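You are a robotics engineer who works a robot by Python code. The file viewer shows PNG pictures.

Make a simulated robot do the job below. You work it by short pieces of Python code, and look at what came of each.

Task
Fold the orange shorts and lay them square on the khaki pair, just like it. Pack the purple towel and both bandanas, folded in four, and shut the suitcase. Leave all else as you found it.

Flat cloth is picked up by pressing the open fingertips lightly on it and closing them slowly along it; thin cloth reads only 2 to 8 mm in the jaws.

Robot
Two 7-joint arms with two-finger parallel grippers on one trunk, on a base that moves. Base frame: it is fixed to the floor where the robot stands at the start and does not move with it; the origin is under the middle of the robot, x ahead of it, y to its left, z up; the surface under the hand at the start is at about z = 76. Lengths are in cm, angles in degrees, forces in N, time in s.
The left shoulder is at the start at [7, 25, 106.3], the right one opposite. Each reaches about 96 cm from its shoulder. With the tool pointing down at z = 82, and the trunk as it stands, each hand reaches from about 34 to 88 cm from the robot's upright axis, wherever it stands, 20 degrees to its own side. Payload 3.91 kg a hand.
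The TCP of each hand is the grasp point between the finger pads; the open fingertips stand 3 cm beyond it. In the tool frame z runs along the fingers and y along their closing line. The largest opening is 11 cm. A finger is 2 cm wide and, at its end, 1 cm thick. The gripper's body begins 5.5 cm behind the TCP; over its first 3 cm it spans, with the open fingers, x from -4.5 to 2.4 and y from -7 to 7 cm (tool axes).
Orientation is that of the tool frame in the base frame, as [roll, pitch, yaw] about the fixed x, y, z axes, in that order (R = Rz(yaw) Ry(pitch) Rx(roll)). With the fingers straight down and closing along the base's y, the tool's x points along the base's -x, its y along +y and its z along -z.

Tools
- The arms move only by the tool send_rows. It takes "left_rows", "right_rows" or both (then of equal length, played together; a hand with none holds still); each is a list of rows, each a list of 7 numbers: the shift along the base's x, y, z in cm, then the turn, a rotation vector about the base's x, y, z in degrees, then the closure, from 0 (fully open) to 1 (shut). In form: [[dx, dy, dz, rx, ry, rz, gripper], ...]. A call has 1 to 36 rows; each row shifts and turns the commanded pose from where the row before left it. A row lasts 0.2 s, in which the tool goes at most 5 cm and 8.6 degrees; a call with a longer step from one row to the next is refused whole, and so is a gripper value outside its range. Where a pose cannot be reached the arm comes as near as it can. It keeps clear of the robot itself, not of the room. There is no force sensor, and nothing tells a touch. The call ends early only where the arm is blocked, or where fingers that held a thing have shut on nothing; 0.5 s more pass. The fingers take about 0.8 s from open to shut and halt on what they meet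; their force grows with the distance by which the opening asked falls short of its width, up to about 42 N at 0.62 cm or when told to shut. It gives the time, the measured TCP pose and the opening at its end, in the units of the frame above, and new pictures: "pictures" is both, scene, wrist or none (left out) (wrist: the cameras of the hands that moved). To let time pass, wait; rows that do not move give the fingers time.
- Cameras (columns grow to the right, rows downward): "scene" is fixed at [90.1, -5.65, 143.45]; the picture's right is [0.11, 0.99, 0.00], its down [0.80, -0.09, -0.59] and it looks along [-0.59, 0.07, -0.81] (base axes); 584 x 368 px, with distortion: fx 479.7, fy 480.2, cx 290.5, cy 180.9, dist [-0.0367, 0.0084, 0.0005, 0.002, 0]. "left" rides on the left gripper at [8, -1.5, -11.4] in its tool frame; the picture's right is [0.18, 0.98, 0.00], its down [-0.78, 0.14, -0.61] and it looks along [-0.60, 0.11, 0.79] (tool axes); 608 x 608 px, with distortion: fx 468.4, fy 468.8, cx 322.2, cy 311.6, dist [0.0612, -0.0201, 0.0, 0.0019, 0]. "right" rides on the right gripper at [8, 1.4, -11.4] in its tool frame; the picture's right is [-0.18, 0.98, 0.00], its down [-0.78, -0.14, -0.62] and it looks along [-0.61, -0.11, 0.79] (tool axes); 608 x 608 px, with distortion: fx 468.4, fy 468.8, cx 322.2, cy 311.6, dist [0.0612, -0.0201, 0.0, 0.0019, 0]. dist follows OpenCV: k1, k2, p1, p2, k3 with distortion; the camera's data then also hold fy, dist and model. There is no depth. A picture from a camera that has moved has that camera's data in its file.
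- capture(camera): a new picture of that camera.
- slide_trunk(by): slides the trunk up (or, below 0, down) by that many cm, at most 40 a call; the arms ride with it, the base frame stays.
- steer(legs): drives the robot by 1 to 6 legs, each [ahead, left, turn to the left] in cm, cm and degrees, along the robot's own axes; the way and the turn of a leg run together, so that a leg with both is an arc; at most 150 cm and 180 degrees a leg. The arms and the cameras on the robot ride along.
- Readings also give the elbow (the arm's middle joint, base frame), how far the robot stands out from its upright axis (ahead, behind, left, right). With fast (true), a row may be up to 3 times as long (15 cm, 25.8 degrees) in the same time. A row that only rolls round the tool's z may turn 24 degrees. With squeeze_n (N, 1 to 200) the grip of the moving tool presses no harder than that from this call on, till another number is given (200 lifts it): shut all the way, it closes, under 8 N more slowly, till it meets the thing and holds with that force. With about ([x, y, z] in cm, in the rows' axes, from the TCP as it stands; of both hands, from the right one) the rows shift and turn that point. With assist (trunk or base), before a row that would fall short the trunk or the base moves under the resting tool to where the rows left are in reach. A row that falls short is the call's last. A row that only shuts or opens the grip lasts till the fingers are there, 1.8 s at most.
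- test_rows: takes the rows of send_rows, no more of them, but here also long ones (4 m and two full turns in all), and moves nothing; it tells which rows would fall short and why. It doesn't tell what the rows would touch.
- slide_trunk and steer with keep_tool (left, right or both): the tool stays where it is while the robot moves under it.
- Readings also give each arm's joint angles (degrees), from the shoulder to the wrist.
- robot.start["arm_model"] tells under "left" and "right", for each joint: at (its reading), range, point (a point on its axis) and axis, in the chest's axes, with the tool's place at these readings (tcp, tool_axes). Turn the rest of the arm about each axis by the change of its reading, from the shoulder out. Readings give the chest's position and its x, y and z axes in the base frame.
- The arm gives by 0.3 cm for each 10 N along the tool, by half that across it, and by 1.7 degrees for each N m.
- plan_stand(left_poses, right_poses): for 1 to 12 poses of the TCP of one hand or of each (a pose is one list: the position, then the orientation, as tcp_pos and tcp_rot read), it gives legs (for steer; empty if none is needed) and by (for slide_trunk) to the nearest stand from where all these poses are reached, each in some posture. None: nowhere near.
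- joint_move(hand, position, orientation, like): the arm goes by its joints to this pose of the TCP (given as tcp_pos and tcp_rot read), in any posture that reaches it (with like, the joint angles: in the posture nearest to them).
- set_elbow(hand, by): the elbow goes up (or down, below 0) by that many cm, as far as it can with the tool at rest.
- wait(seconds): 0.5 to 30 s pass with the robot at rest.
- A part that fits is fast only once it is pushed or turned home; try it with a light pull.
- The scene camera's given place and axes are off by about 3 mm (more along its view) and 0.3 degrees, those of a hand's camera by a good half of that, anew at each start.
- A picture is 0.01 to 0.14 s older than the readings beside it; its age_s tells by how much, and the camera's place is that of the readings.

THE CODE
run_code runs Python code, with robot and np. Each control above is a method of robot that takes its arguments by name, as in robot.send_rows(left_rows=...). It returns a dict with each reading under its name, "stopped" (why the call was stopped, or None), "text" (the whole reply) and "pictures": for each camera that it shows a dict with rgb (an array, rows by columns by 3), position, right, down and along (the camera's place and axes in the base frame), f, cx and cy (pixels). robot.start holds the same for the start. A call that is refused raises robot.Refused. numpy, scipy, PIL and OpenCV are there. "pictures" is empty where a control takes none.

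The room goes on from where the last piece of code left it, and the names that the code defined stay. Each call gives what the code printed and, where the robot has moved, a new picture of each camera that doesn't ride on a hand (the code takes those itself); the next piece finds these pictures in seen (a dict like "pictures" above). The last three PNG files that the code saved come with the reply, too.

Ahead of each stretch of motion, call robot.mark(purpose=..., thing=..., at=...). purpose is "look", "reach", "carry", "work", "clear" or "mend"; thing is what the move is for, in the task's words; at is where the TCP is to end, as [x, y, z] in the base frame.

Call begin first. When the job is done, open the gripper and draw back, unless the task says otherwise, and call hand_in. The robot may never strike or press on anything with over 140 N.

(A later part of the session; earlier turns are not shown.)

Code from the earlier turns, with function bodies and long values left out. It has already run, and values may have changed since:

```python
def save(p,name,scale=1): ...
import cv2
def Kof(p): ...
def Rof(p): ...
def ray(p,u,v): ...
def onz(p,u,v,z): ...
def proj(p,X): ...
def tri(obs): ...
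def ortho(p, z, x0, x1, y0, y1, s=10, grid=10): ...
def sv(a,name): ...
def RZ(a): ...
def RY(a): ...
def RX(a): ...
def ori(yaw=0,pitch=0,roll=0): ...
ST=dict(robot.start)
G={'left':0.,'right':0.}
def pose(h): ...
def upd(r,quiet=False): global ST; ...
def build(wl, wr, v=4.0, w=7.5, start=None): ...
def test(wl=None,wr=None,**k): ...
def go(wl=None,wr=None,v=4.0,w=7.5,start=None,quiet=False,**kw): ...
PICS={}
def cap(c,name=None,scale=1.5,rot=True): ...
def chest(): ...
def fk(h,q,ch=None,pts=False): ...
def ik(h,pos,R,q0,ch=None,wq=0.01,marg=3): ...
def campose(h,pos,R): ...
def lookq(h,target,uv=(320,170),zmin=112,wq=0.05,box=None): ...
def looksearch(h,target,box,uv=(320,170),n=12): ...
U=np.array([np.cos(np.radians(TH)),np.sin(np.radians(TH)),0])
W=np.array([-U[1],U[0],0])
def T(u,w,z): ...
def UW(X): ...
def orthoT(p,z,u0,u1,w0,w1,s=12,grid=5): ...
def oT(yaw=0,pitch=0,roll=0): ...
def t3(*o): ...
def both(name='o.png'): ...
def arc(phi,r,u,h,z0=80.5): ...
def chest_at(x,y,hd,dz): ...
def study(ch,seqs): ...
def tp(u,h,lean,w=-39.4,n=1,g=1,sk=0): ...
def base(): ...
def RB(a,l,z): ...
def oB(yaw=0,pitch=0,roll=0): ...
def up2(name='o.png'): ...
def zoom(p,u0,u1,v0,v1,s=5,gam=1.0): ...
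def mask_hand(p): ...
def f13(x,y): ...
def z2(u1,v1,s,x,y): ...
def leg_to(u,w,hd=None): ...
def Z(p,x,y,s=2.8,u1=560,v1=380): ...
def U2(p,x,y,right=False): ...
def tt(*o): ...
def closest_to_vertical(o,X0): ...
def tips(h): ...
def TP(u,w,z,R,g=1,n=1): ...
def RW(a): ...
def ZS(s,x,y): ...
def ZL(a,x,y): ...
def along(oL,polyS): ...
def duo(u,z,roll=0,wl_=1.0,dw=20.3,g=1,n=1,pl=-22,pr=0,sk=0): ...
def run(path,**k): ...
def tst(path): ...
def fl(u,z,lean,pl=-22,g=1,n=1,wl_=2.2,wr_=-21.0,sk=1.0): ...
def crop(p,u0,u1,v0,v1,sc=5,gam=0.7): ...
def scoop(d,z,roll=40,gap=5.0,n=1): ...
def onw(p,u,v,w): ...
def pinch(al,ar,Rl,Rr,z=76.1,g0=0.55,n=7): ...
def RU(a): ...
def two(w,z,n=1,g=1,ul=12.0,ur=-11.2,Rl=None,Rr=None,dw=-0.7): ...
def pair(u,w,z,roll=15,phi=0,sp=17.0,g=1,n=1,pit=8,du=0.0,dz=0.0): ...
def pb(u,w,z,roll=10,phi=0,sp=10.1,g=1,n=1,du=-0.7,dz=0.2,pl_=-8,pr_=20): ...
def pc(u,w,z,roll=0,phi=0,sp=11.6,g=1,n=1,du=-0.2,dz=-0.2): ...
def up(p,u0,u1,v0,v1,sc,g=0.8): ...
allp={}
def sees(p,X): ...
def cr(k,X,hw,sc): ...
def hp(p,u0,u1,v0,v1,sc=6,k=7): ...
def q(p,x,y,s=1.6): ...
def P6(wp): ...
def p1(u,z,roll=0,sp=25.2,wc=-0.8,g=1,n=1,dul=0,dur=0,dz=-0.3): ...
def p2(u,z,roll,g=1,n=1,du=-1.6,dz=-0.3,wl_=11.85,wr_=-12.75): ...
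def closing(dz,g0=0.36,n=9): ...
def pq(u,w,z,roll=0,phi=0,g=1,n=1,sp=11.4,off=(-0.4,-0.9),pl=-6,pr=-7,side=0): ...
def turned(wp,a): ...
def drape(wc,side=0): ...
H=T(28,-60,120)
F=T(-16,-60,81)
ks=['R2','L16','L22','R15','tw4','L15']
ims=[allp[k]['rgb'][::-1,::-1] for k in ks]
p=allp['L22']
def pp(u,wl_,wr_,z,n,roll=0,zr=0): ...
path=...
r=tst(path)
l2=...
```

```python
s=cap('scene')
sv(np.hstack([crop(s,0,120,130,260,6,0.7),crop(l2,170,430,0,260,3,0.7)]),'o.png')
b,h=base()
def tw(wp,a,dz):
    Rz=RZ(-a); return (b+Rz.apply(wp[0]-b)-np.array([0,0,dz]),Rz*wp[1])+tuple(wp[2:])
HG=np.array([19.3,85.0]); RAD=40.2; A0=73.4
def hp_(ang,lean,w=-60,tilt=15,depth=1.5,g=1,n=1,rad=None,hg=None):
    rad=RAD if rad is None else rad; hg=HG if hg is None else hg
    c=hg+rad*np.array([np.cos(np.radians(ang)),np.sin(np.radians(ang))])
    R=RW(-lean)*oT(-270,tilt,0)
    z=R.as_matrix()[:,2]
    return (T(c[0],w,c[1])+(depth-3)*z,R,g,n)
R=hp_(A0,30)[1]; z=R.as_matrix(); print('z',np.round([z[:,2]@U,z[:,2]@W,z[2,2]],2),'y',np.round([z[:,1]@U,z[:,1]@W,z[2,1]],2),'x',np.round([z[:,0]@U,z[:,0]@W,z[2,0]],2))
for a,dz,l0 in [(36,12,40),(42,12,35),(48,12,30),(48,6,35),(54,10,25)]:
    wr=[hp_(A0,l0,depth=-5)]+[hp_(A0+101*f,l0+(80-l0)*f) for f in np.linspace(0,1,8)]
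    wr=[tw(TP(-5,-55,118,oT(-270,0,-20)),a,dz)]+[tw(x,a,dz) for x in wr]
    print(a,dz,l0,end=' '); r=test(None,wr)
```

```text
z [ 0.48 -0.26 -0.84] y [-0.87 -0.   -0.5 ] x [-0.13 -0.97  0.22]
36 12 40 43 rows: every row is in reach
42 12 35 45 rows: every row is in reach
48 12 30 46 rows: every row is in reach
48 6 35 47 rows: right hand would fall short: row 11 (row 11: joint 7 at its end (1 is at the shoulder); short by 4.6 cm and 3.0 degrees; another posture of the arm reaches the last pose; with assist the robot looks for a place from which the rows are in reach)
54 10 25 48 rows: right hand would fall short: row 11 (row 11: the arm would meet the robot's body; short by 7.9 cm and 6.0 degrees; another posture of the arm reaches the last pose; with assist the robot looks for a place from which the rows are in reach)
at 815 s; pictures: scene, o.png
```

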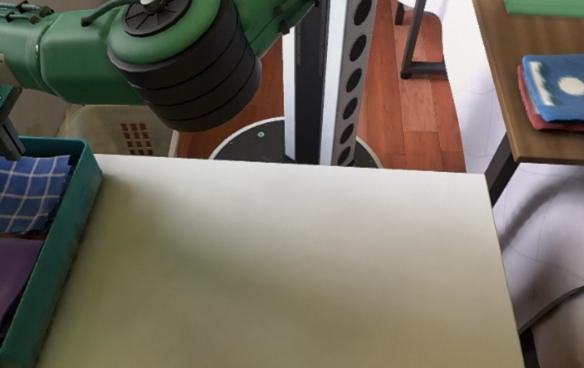

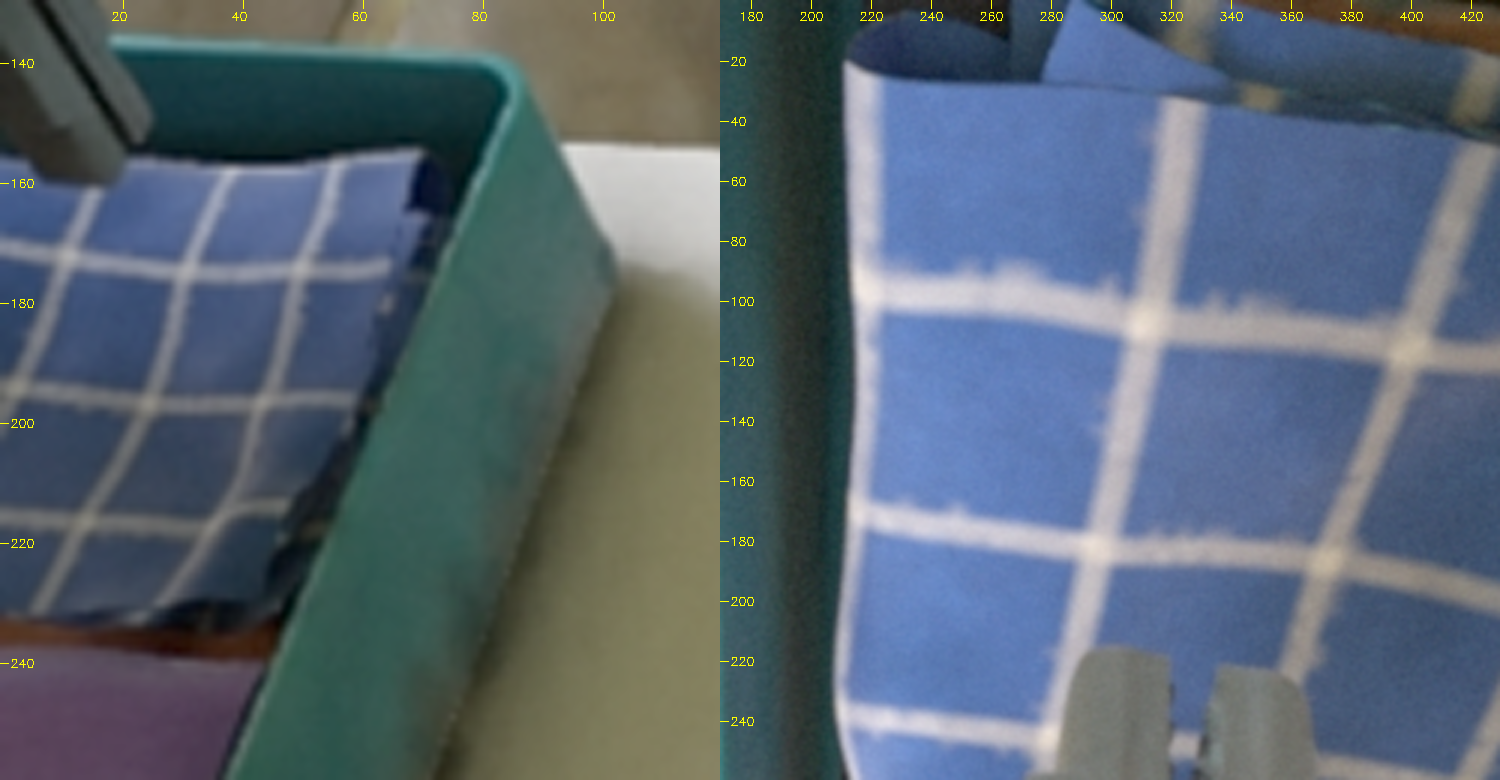

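```python
robot.mark(purpose='reach',thing='suitcase lid',at=[float(x) for x in T(22,-58,132)])
upd(robot.slide_trunk(by=12))
l2=cap('left','L37'); r2=cap('right','R37')
upd(robot.steer(legs=[[0,0,44]],keep_tool='right'))
print(ST['robot x, y, heading'],UW(base()[0]),UW(tips('left')),UW(tips('right')))
sv(np.hstack([l2['rgb'],r2['rgb']]),'o.png')
wr=[TP(5,-57,120,RW(-25)*oT(-270,8,0),0.6,1),TP(20,-58,129,RW(-35)*oT(-270,15,0),0.6,1)]
wl=[TP(-2,-8,100,oT(-75,-25,0),0.6,1)]
test(None,wr)
```

```text
t 816.8 stopped None
  left [40.04, -42.86, 103.0] [179.8, 2.7, 79.5] gap 0.39 J [77.2, 6.8, -100.2, 81.1, 77.4, -74.1, 23.4] elb [58.01, -10.41, 131.2]
  right [36.62, -57.78, 102.66] [179.8, 4.2, -100.5] gap 0.39 J [64.1, 33.4, -76.0, 79.1, 73.1, -84.7, -82.6] elb [-0.5, -54.99, 125.79]
t 823.7 stopped None
  left [63.23, -5.29, 103.11] [179.8, 2.8, 124.6] gap 0.39 J [77.3, 6.9, -100.1, 81.0, 77.6, -74.1, 23.1] elb [52.99, 30.48, 131.11]
  right [37.82, -57.21, 102.74] [179.8, 3.7, -99.2] gap 0.39 J [40.4, 100.6, -78.1, 108.9, 90.0, -51.3, -74.4] elb [8.19, -60.81, 144.69]
[6.35, 3.89, -1.5] [-50.11  -2.08   0.  ] [  7.6   -0.83 100.11] [ -8.05 -56.23  99.75]
11 rows: every row is in reach
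at 824 s; pictures: scene, L37.png, R37.png, o.png
```

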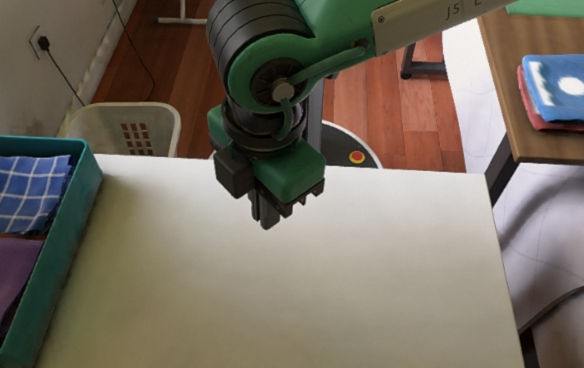

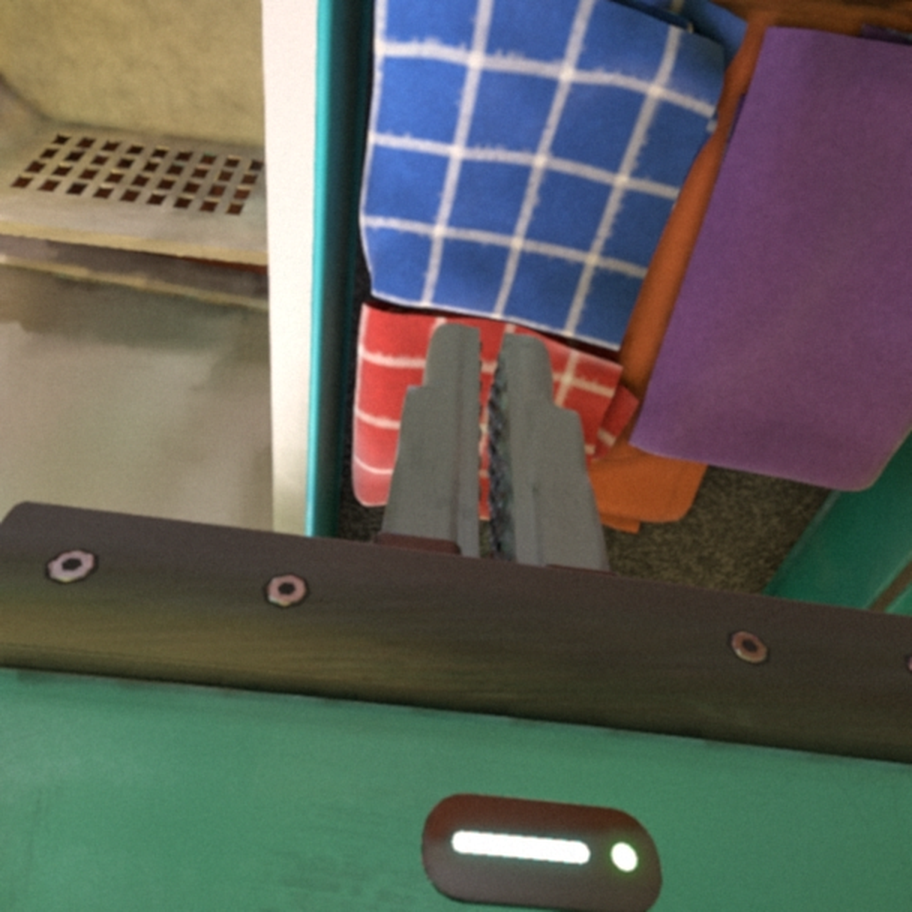

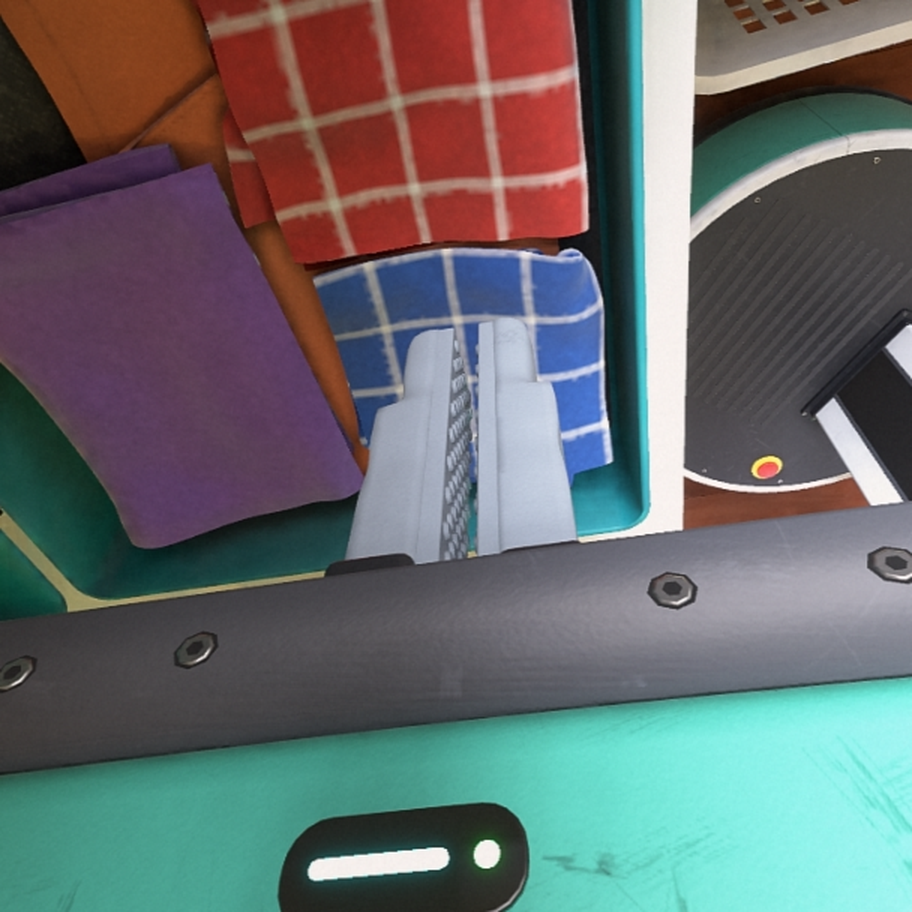

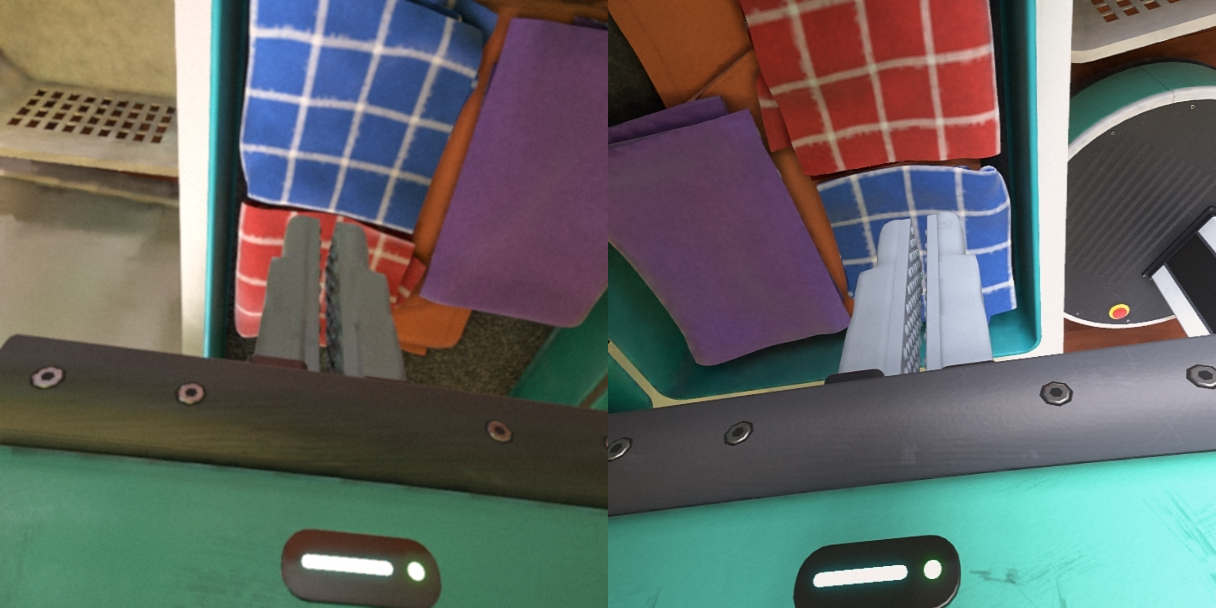

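```python
wr=[TP(3,-57,120,RW(-25)*oT(-270,8,0),0.6,1),TP(18,-57,132,RW(-40)*oT(-270,15,0),0.5,1)]
r=test(None,wr)
if 'short' not in r['text']: go(None,wr)
ra=cap('right','R38',1.6)
print(proj(ra,[T(30.8,-54,123.5),T(30.8,-66,123.5),T(26.2,-60,120.5)])*1.6)
```

```text
11 rows: every row is in reach
t 827.1 stopped None
  left [63.2, -5.3, 103.1] [179.8, 2.8, 124.6] gap 0.39 J [77.3, 7.0, -100.1, 81.2, 77.5, -74.1, 23.2] elb [53.01, 30.5, 131.18]
  right [61.68, -61.29, 134.22] [-139.1, -11.3, -110.2] gap 5.49 J [56.2, 86.7, -42.2, 103.7, 60.5, -74.9, -59.1] elb [15.29, -61.21, 139.49]
[[441.85 379.18]
 [369.28  44.64]
 [549.09 201.51]]
at 827 s; pictures: scene, R38.png
```

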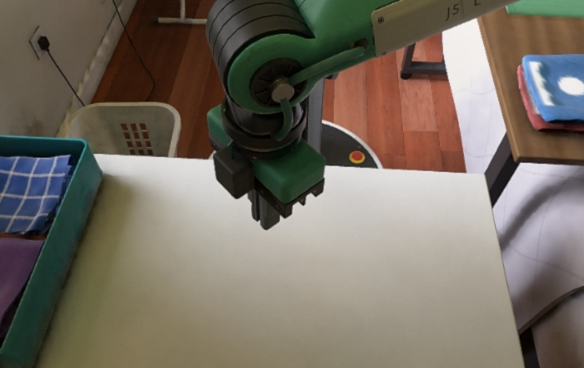

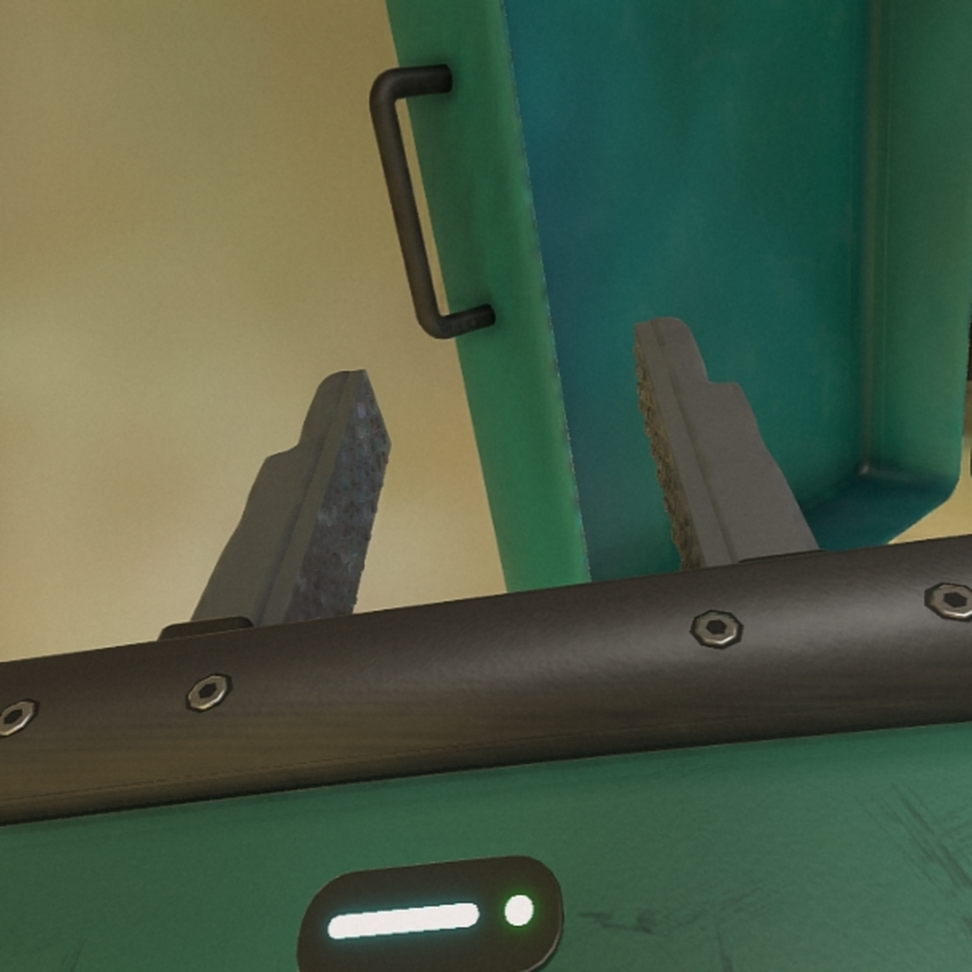

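```python
wr=[hp_(A0,32,depth=-5,g=0.62)]
r=test(None,wr)
if 'short' not in r['text']: go(None,wr)
rb=cap('right','R39',1.6)
```

```text
3 rows: every row is in reach
t 828.2 stopped None
  left [63.27, -5.28, 103.06] [179.8, 2.7, 124.6] gap 0.39 J [77.3, 7.0, -100.1, 81.4, 77.4, -74.2, 23.4] elb [53.01, 30.5, 131.18]
  right [71.78, -64.93, 130.02] [-147.3, -12.9, -108.8] gap 4.32 J [65.5, 67.4, -45.7, 78.4, 53.5, -81.5, -73.7] elb [27.31, -58.1, 134.61]
at 828 s; pictures: scene, R39.png
```

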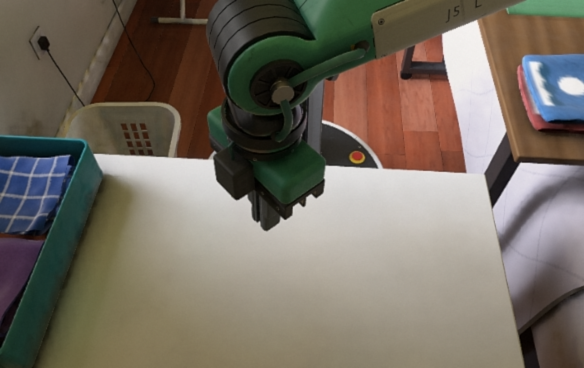

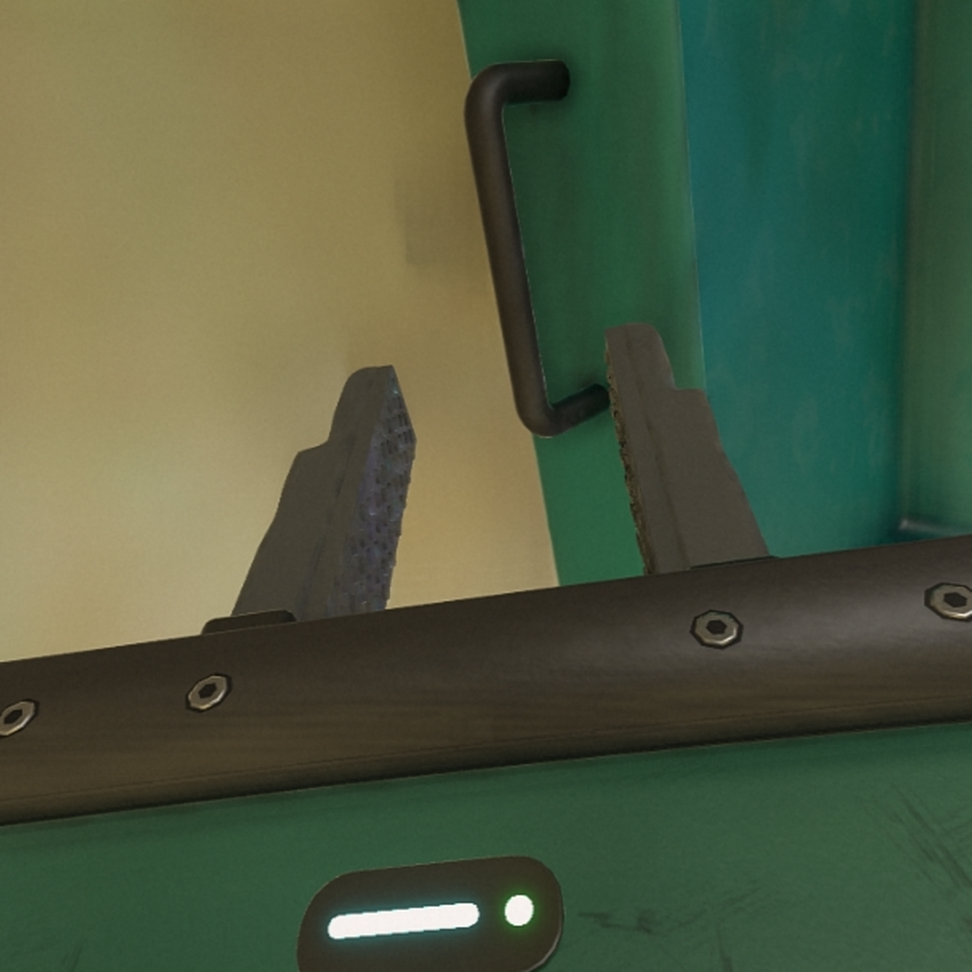

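```python
P={}
for k,(a,b_) in {'bendR':((386,86),(489,88)),'bendL':((434,323),(540,417)),'footR':((443,79),(556,80)),'footL':((487,316),(600,400))}.items():
    X,e=tt(q(ra,*a),q(rb,*b_)); P[k]=X; print(k,np.round(X,2),np.round(e,2))
# lines along w from two views: intersect the planes
def line_uz(obs):
    A=[];B=[]
    for p,pxs in obs:
        o=UW(p['position']); ds=[ray(*q(p,*x)) for x in pxs]; ds=[np.array([d@U,d@W,d[2]]) for d in ds]
        n=np.cross(ds[0],ds[1]); n/=np.linalg.norm(n); print('  n_w',round(n[1],3))
        A.append([n[0],n[2]]); B.append(n@o-n[1]*(-60))
    return np.linalg.solve(A,B)
print('bar',line_uz([(ra,[(386,120),(424,300)]),(rb,[(487,130),(528,390)])]))
print('rim',line_uz([(ra,[(505,10),(589,580)]),(rb,[(679,10),(705,380)])]))
print('back',line_uz([(ra,[(388,10),(507,585)]),(rb,[(459,10),(558,580)])]))
# hinge knuckles from earlier views
print('knuckle',tt((PICS['R35'],(319+0.5)/1.5-0.5,(511+0.5)/1.5-0.5),(allp['R2'],607-199,607-545)))
sv(np.hstack([crop(allp['R2'],150,550,0,250,2,0.7),crop(PICS['R35'],0,400,200,450,2,0.7)]),'o.png')
```

```text
bendR [ 30.85 -64.78 123.11] [0.03 0.03]
bendL [ 31.03 -56.3  123.06] [0.06 0.06]
footR [ 30.39 -64.82 120.69] [0.04 0.04]
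footL [ 30.4  -56.01 120.63] [0.07 0.07]
  n_w -0.006
  n_w -0.013
bar [ 31.   123.36]
  n_w -0.004
  n_w -0.0
rim [ 26.93 120.59]
  n_w 0.003
  n_w 0.0
back [ 33.94 119.58]
knuckle (array([ 20.5 , -44.75,  84.57]), [0.4, 0.4])
at 828 s; pictures: o.png
```

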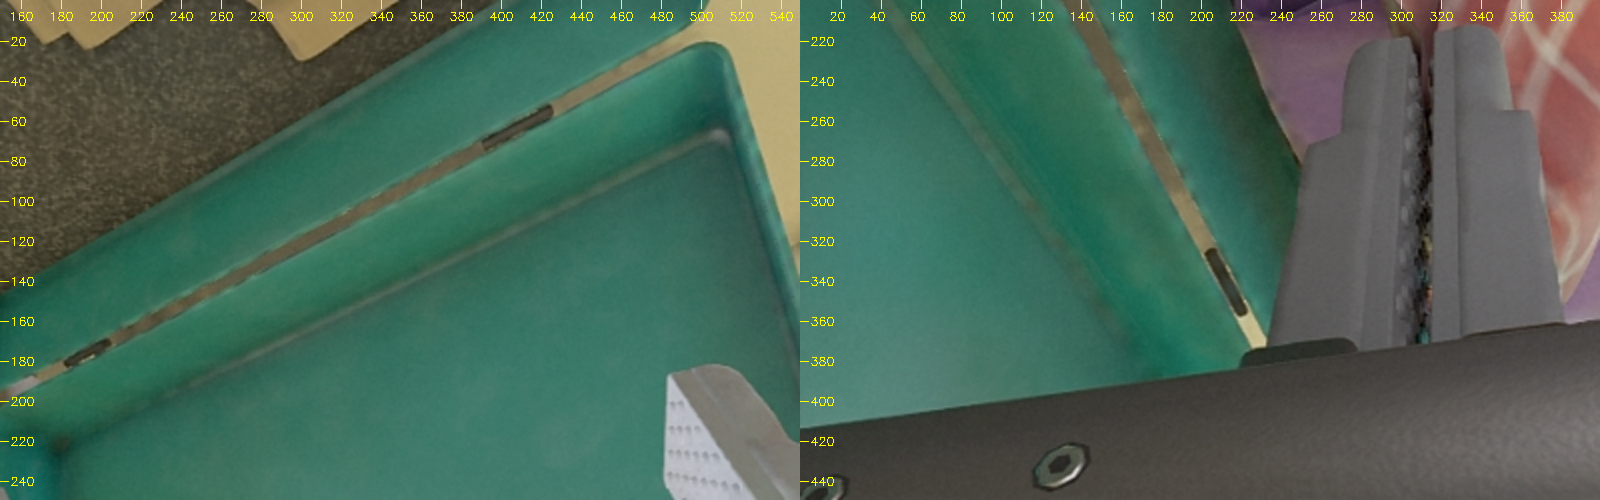

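```python
HG=np.array([20.3,84.9]); RAD=39.86; A0=74.4; A1=174.9; WH=-60.4
def lean(a): return 32+(80-32)*(a-A0)/(A1-A0)
def arc(a0,a1,step=3.4,g=1):
    n=int(np.ceil(abs(a1-a0)/step)); return [hp_(a,lean(a),w=WH,g=g) for a in np.linspace(a0,a1,n+1)[1:]]
app=[hp_(A0,32,w=WH,depth=-1.5,g=0.72,n=2),hp_(A0,32,w=WH,g=0.72,n=3)]
r=test(None,app[-1:]+arc(A0,A1+1,step=10)+[hp_(A1,80,w=WH,depth=-6)])
if 'short' not in r['text']:
    robot.mark(purpose='reach',thing='suitcase handle',at=[float(x) for x in app[-1][0]])
    go(None,app)
    print(UW(tips('right')), UW(app[-1][0]+3*app[-1][1].as_matrix()[:,2]))
    rc=cap('right','R40',1.4)
```

```text
27 rows: right hand would fall short: row 23, 24, 25, 26, 27 (row 23: joint 7 at its end (1 is at the shoulder); short by 1.3 cm and 1.0 degrees; another posture of the arm reaches the last pose; with assist the robot looks for a place from which the rows are in reach)
at 828 s; pictures: scene
```

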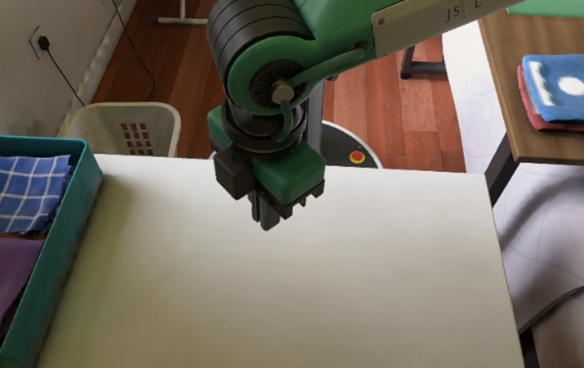

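```python
for LE,tilt in [(70,15),(60,15),(52,15),(70,30),(70,0),(60,30)]:
    f=lambda a:32+(LE-32)*(a-A0)/(A1-A0)
    wr=[hp_(A0,32,w=WH,tilt=tilt)]+[hp_(a,f(a),w=WH,tilt=tilt) for a in np.linspace(A0,A1+2,12)[1:]]+[hp_(A1,LE,w=WH,depth=-6,tilt=tilt)]
    print(LE,tilt,end=' '); r=test(None,wr)
```

```text
70 15 26 rows: right hand would fall short: row 24, 26 (row 24: joint 7 at its end (1 is at the shoulder); short by 3.2 cm and 3.0 degrees; another posture of the arm reaches the last pose; with assist the robot looks for a place from which the rows are in reach)
60 15 27 rows: every row is in reach
52 15 27 rows: every row is in reach
70 30 26 rows: every row is in reach
70 0 27 rows: right hand would fall short: row 24, 25 (row 24: joint 7 at its end (1 is at the shoulder); short by 1.0 cm and 1.0 degrees; another posture of the arm reaches the last pose; with assist the robot looks for a place from which the rows are in reach)
60 30 27 rows: every row is in reach
at 828 s; pictures: scene
```

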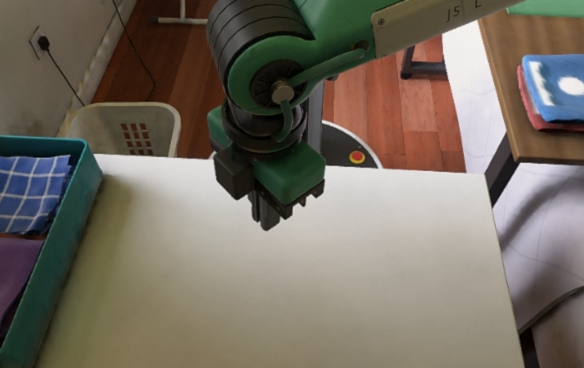

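```python
TL=20
def lean(a): return 32+(58-32)*(a-A0)/(A1-A0)
def arc(a0,a1,step=3.4,g=1):
    n=int(np.ceil(abs(a1-a0)/step)); return [hp_(a,lean(a),w=WH,g=g,tilt=TL) for a in np.linspace(a0,a1,n+1)[1:]]
app=[hp_(A0,32,w=WH,depth=-1.5,g=0.72,n=2,tilt=TL),hp_(A0,32,w=WH,g=0.72,n=3,tilt=TL)]
r=test(None,app[-1:]+arc(A0,A1+2,step=10)+[hp_(A1,58,w=WH,depth=-6,tilt=TL)])
if 'short' not in r['text']:
    robot.mark(purpose='reach',thing='suitcase handle',at=[float(x) for x in app[-1][0]])
    go(None,app)
    print(UW(tips('right')), UW(app[-1][0]+3*app[-1][1].as_matrix()[:,2]))
    rc=cap('right','R40',1.4)
```

```text
28 rows: every row is in reach
t 830.1 stopped None
  left [63.24, -5.29, 103.08] [179.8, 2.7, 124.6] gap 0.39 J [77.3, 7.0, -100.1, 81.3, 77.5, -74.2, 23.4] elb [53.01, 30.5, 131.18]
  right [74.79, -67.69, 124.53] [-146.2, -16.8, -111.1] gap 3.12 J [63.6, 62.8, -48.2, 69.5, 46.7, -74.6, -74.5] elb [29.81, -56.73, 132.8]
[ 31.74 -61.   122.14] [ 31.77 -60.91 122.1 ]
at 830 s; pictures: scene, R40.png
```

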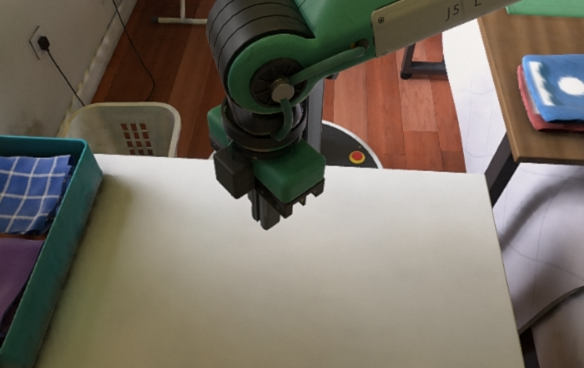

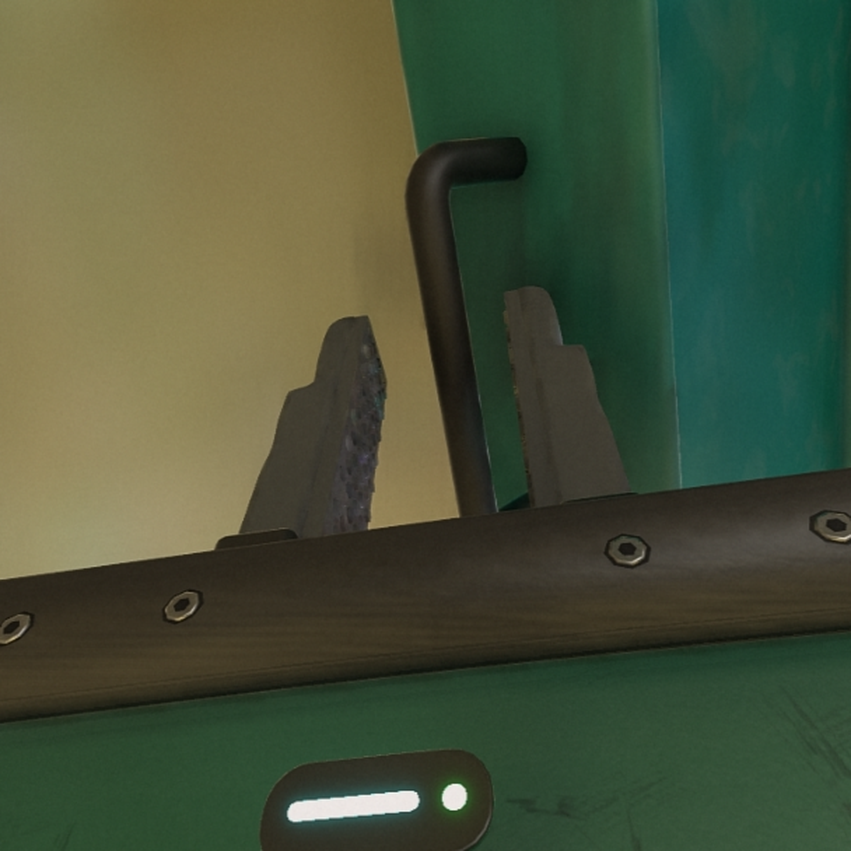

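```python
s0=cap('scene')
robot.mark(purpose='work',thing='suitcase lid',at=[float(x) for x in hp_(A1,58,w=WH,tilt=TL)[0]])
upd(robot.send_rows(right_rows=[[0,0,0,0,0,0,1.0]],squeeze_n=12,pictures='none')); G['right']=1.0
if ST['right_finger_gap']>0.5:
    wr=arc(A0,A0+6,step=2)+arc(A0+6,A0+27,step=3.0)
    go(None,wr)
    print(UW(tips('right')), UW(wr[-1][0]+3*wr[-1][1].as_matrix()[:,2]))
rc=cap('right'); s=cap('scene')
sv(np.hstack([rc['rgb'],crop(s0,0,152,120,272,4,0.8),crop(s,0,152,120,272,4,0.8)]),'o.png')
```

```text
t 832.1 stopped None
  left [63.18, -5.3, 103.12] [179.8, 2.8, 124.6] gap 0.39 J [77.3, 7.0, -100.1, 81.2, 77.5, -74.2, 23.3] elb [53.01, 30.5, 131.18]
  right [74.49, -67.69, 124.51] [-146.4, -16.6, -111.5] gap 0.99 J [63.5, 62.9, -48.1, 69.7, 46.7, -74.9, -74.0] elb [29.7, -56.7, 132.81]
t 834.6 stopped None
  left [63.19, -5.28, 103.12] [179.8, 2.8, 124.6] gap 0.39 J [77.2, 7.0, -100.1, 81.0, 77.6, -74.1, 23.1] elb [53.0, 30.5, 131.11]
  right [56.47, -64.16, 125.29] [-138.9, -15.2, -113.5] gap 0.99 J [44.4, 97.4, -50.2, 109.2, 54.1, -59.5, -47.0] elb [9.81, -61.09, 143.8]
[ 13.36 -60.87 123.11] [ 13.31 -60.91 122.88]
at 835 s; pictures: scene, o.png
```

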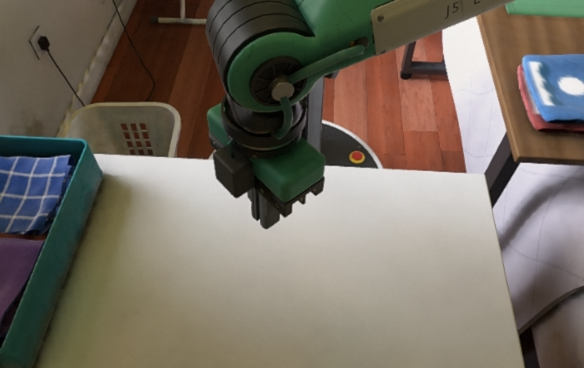

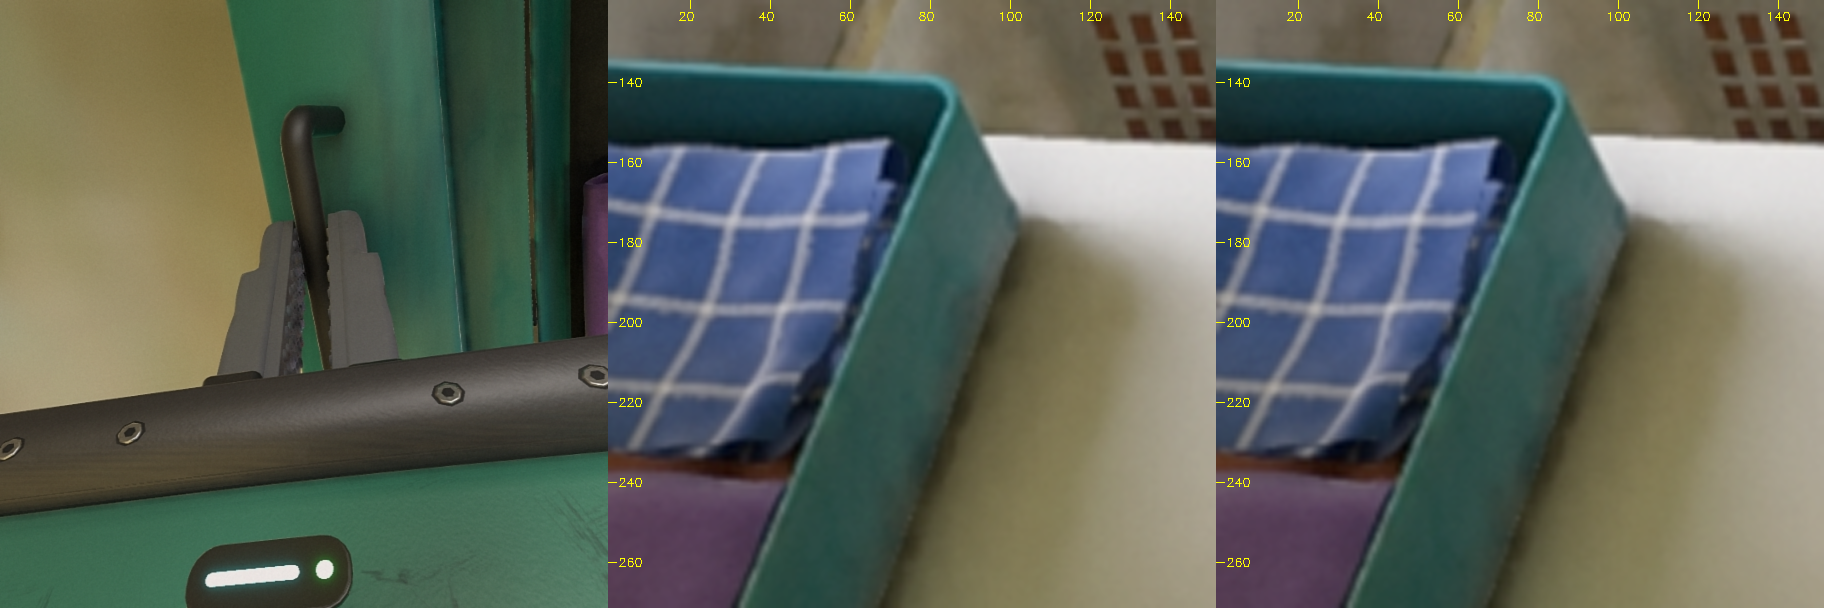

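```python
wr=arc(A0+27,163,step=3.4)+arc(163,170.5,step=2.0)
r=test(None,wr)
if 'short' not in r['text']:
    go(None,wr)
    print(UW(tips('right')), UW(wr[-1][0]+3*wr[-1][1].as_matrix()[:,2]))
rc=cap('right'); s=cap('scene')
sv(np.hstack([rc['rgb'],crop(s,0,202,70,272,3,0.8)[:606].repeat(1,0)[:606] if False else cv2.resize(crop(s,0,202,70,272,3,0.8),(608,608))]),'o.png')
```

```text
23 rows: every row is in reach
t 839.6 stopped None
  left [63.25, -5.31, 103.08] [179.8, 2.8, 124.6] gap 0.39 J [77.3, 6.9, -100.1, 81.1, 77.6, -74.2, 23.1] elb [53.0, 30.4, 131.11]
  right [25.32, -58.23, 92.1] [-121.6, -11.2, -117.0] gap 0.99 J [50.6, 87.2, -142.8, 110.6, -48.9, -74.8, 59.1] elb [12.88, -61.21, 137.0]
[-17.77 -60.72  90.56] [-17.83 -60.91  90.71]
at 840 s; pictures: scene, o.png
```

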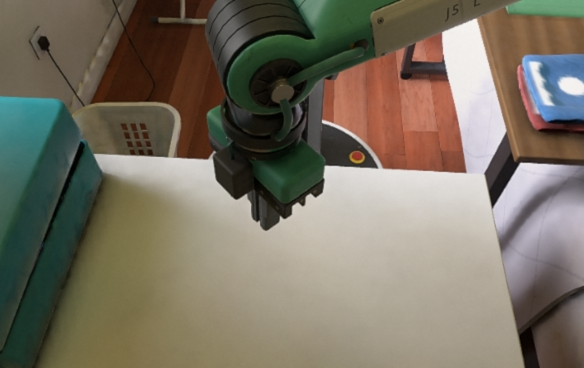

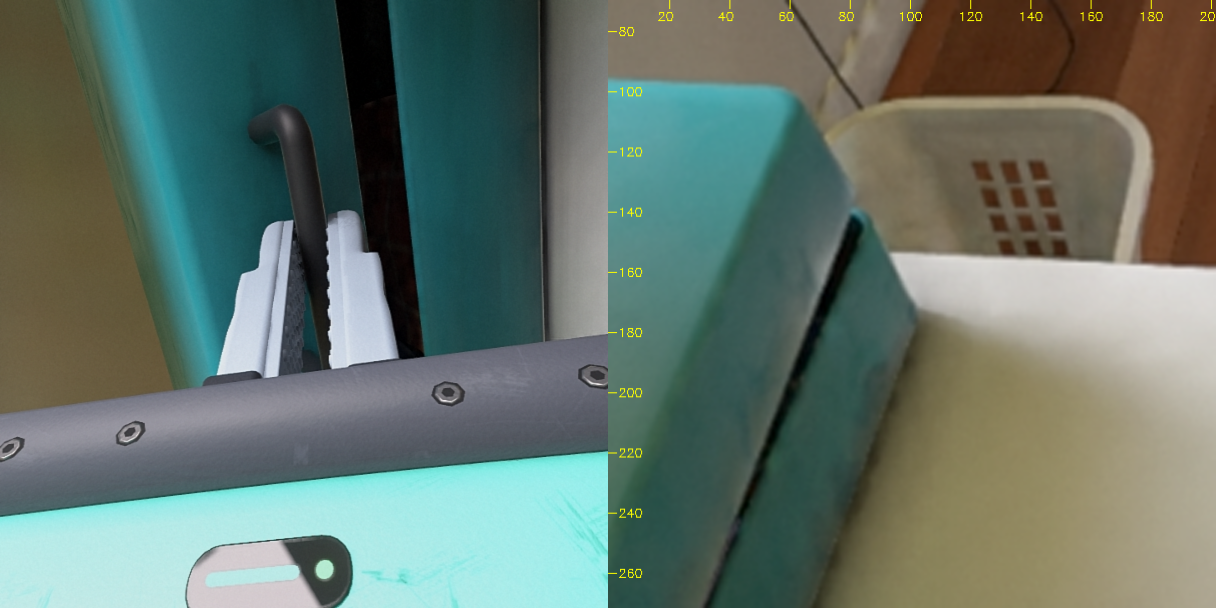

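```python
wr=arc(170.5,A1+0.7,step=1.0)
r=test(None,wr)
if 'short' not in r['text']:
    go(None,wr)
    print(UW(tips('right')), UW(wr[-1][0]+3*wr[-1][1].as_matrix()[:,2]))
rc=cap('right','R41'); s=cap('scene')
sv(np.hstack([crop(rc,200,560,0,360,2,0.7),cv2.resize(crop(s,0,202,70,272,4,0.8),(720,720))]),'o.png')
```

```text
6 rows: every row is in reach
t 841.1 stopped None
  left [63.22, -5.1, 103.06] [179.9, 2.8, 124.6] gap 0.39 J [77.2, 6.7, -100.2, 80.7, 77.5, -74.1, 23.0] elb [53.01, 30.3, 131.12]
  right [24.98, -58.18, 89.5] [-119.1, -10.5, -117.8] gap 0.99 J [34.9, 81.6, -130.2, 104.9, -48.7, -79.2, 63.7] elb [14.61, -60.7, 133.59]
[-18.06 -60.75  88.07] [-18.24 -60.91  87.21]
at 841 s; pictures: scene, R41.png, o.png
```

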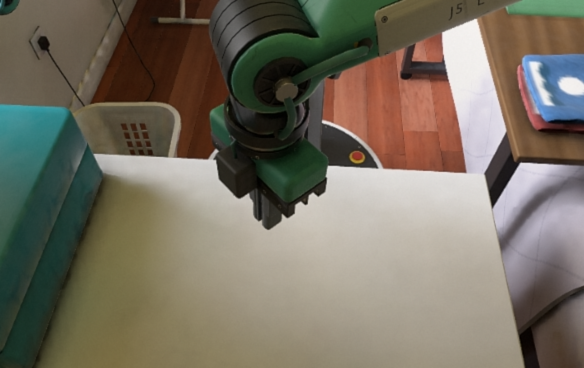

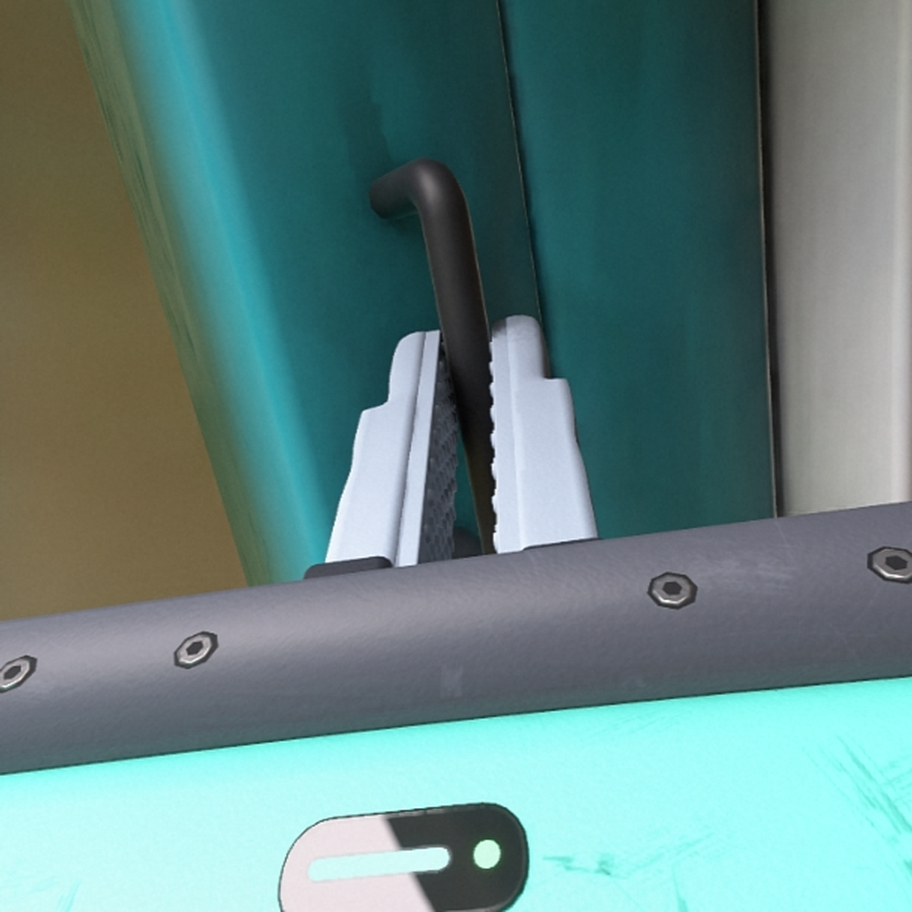

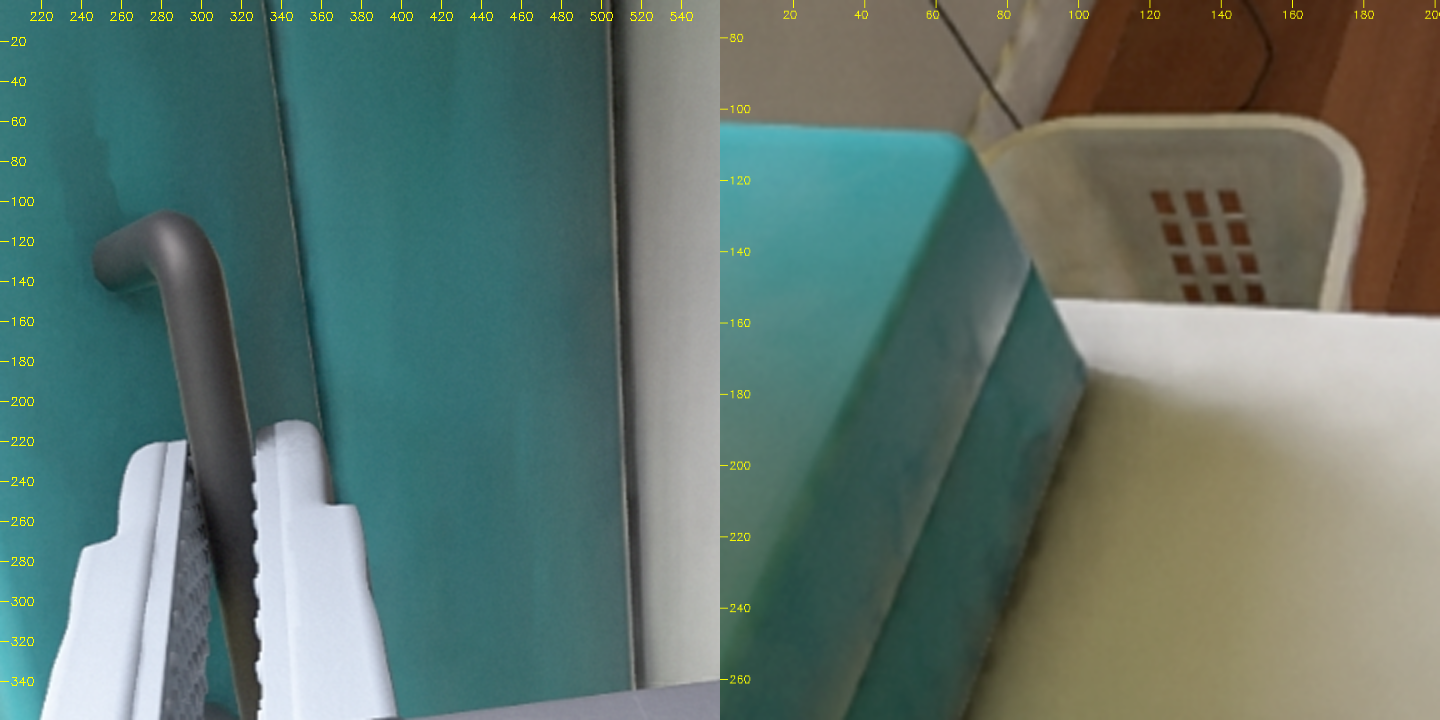

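```python
zt=pose('right')[1].as_matrix()[:,2]
end=pose('right')[0]-7*zt+np.array([0,0,12])
robot.mark(purpose='clear',thing='suitcase lid',at=[float(x) for x in end])
rows=[[0.15,0,0.75,0,0,0,1.0],[0,0,0,0,0,0,0.73]]+[[*map(float,-2.4*zt),0,0,0,0.73] for _ in range(2)]+[[*map(float,-1.1*zt+np.array([0,0,3.0])),0,0,0,0.6],[*map(float,-1.1*zt+np.array([0,0,4.0])),0,0,0,0.4],[0,0,4,0,0,0,0.2],[0,0,2,0,0,0,0.0]]
lrows=[[0,0,0,0,0,0,g] for g in np.linspace(0.97,0,9)[1:]]
r=robot.test_rows(right_rows=rows); print(r['text'])
if 'short' not in r['text']:
    upd(robot.send_rows(right_rows=rows,left_rows=[[float(v) for v in x] for x in lrows],pictures='none')); G['right']=0; G['left']=0
print(UW(tips('right')),UW(tips('left')))
rc=cap('right','R42'); lc=cap('left'); s=cap('scene')
sv(np.hstack([lc['rgb'],cv2.resize(crop(s,0,202,70,272,4,0.8),(608,608))]),'o.png')
```

```text
every row is in reach
t 844.1 stopped None
  left [63.21, -5.24, 103.09] [179.8, 2.7, 124.5] gap 11.01 J [77.2, 7.0, -100.0, 81.0, 77.5, -74.2, 23.0] elb [53.01, 30.5, 131.09]
  right [19.92, -55.09, 105.83] [-120.3, -10.1, -117.9] gap 10.98 J [21.5, 107.7, -118.1, 131.4, -59.6, -76.7, 57.2] elb [6.7, -59.72, 149.69]
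[-23.63 -58.62 104.34] [  7.57  -0.78 100.09]
at 844 s; pictures: scene, R42.png, o.png
```

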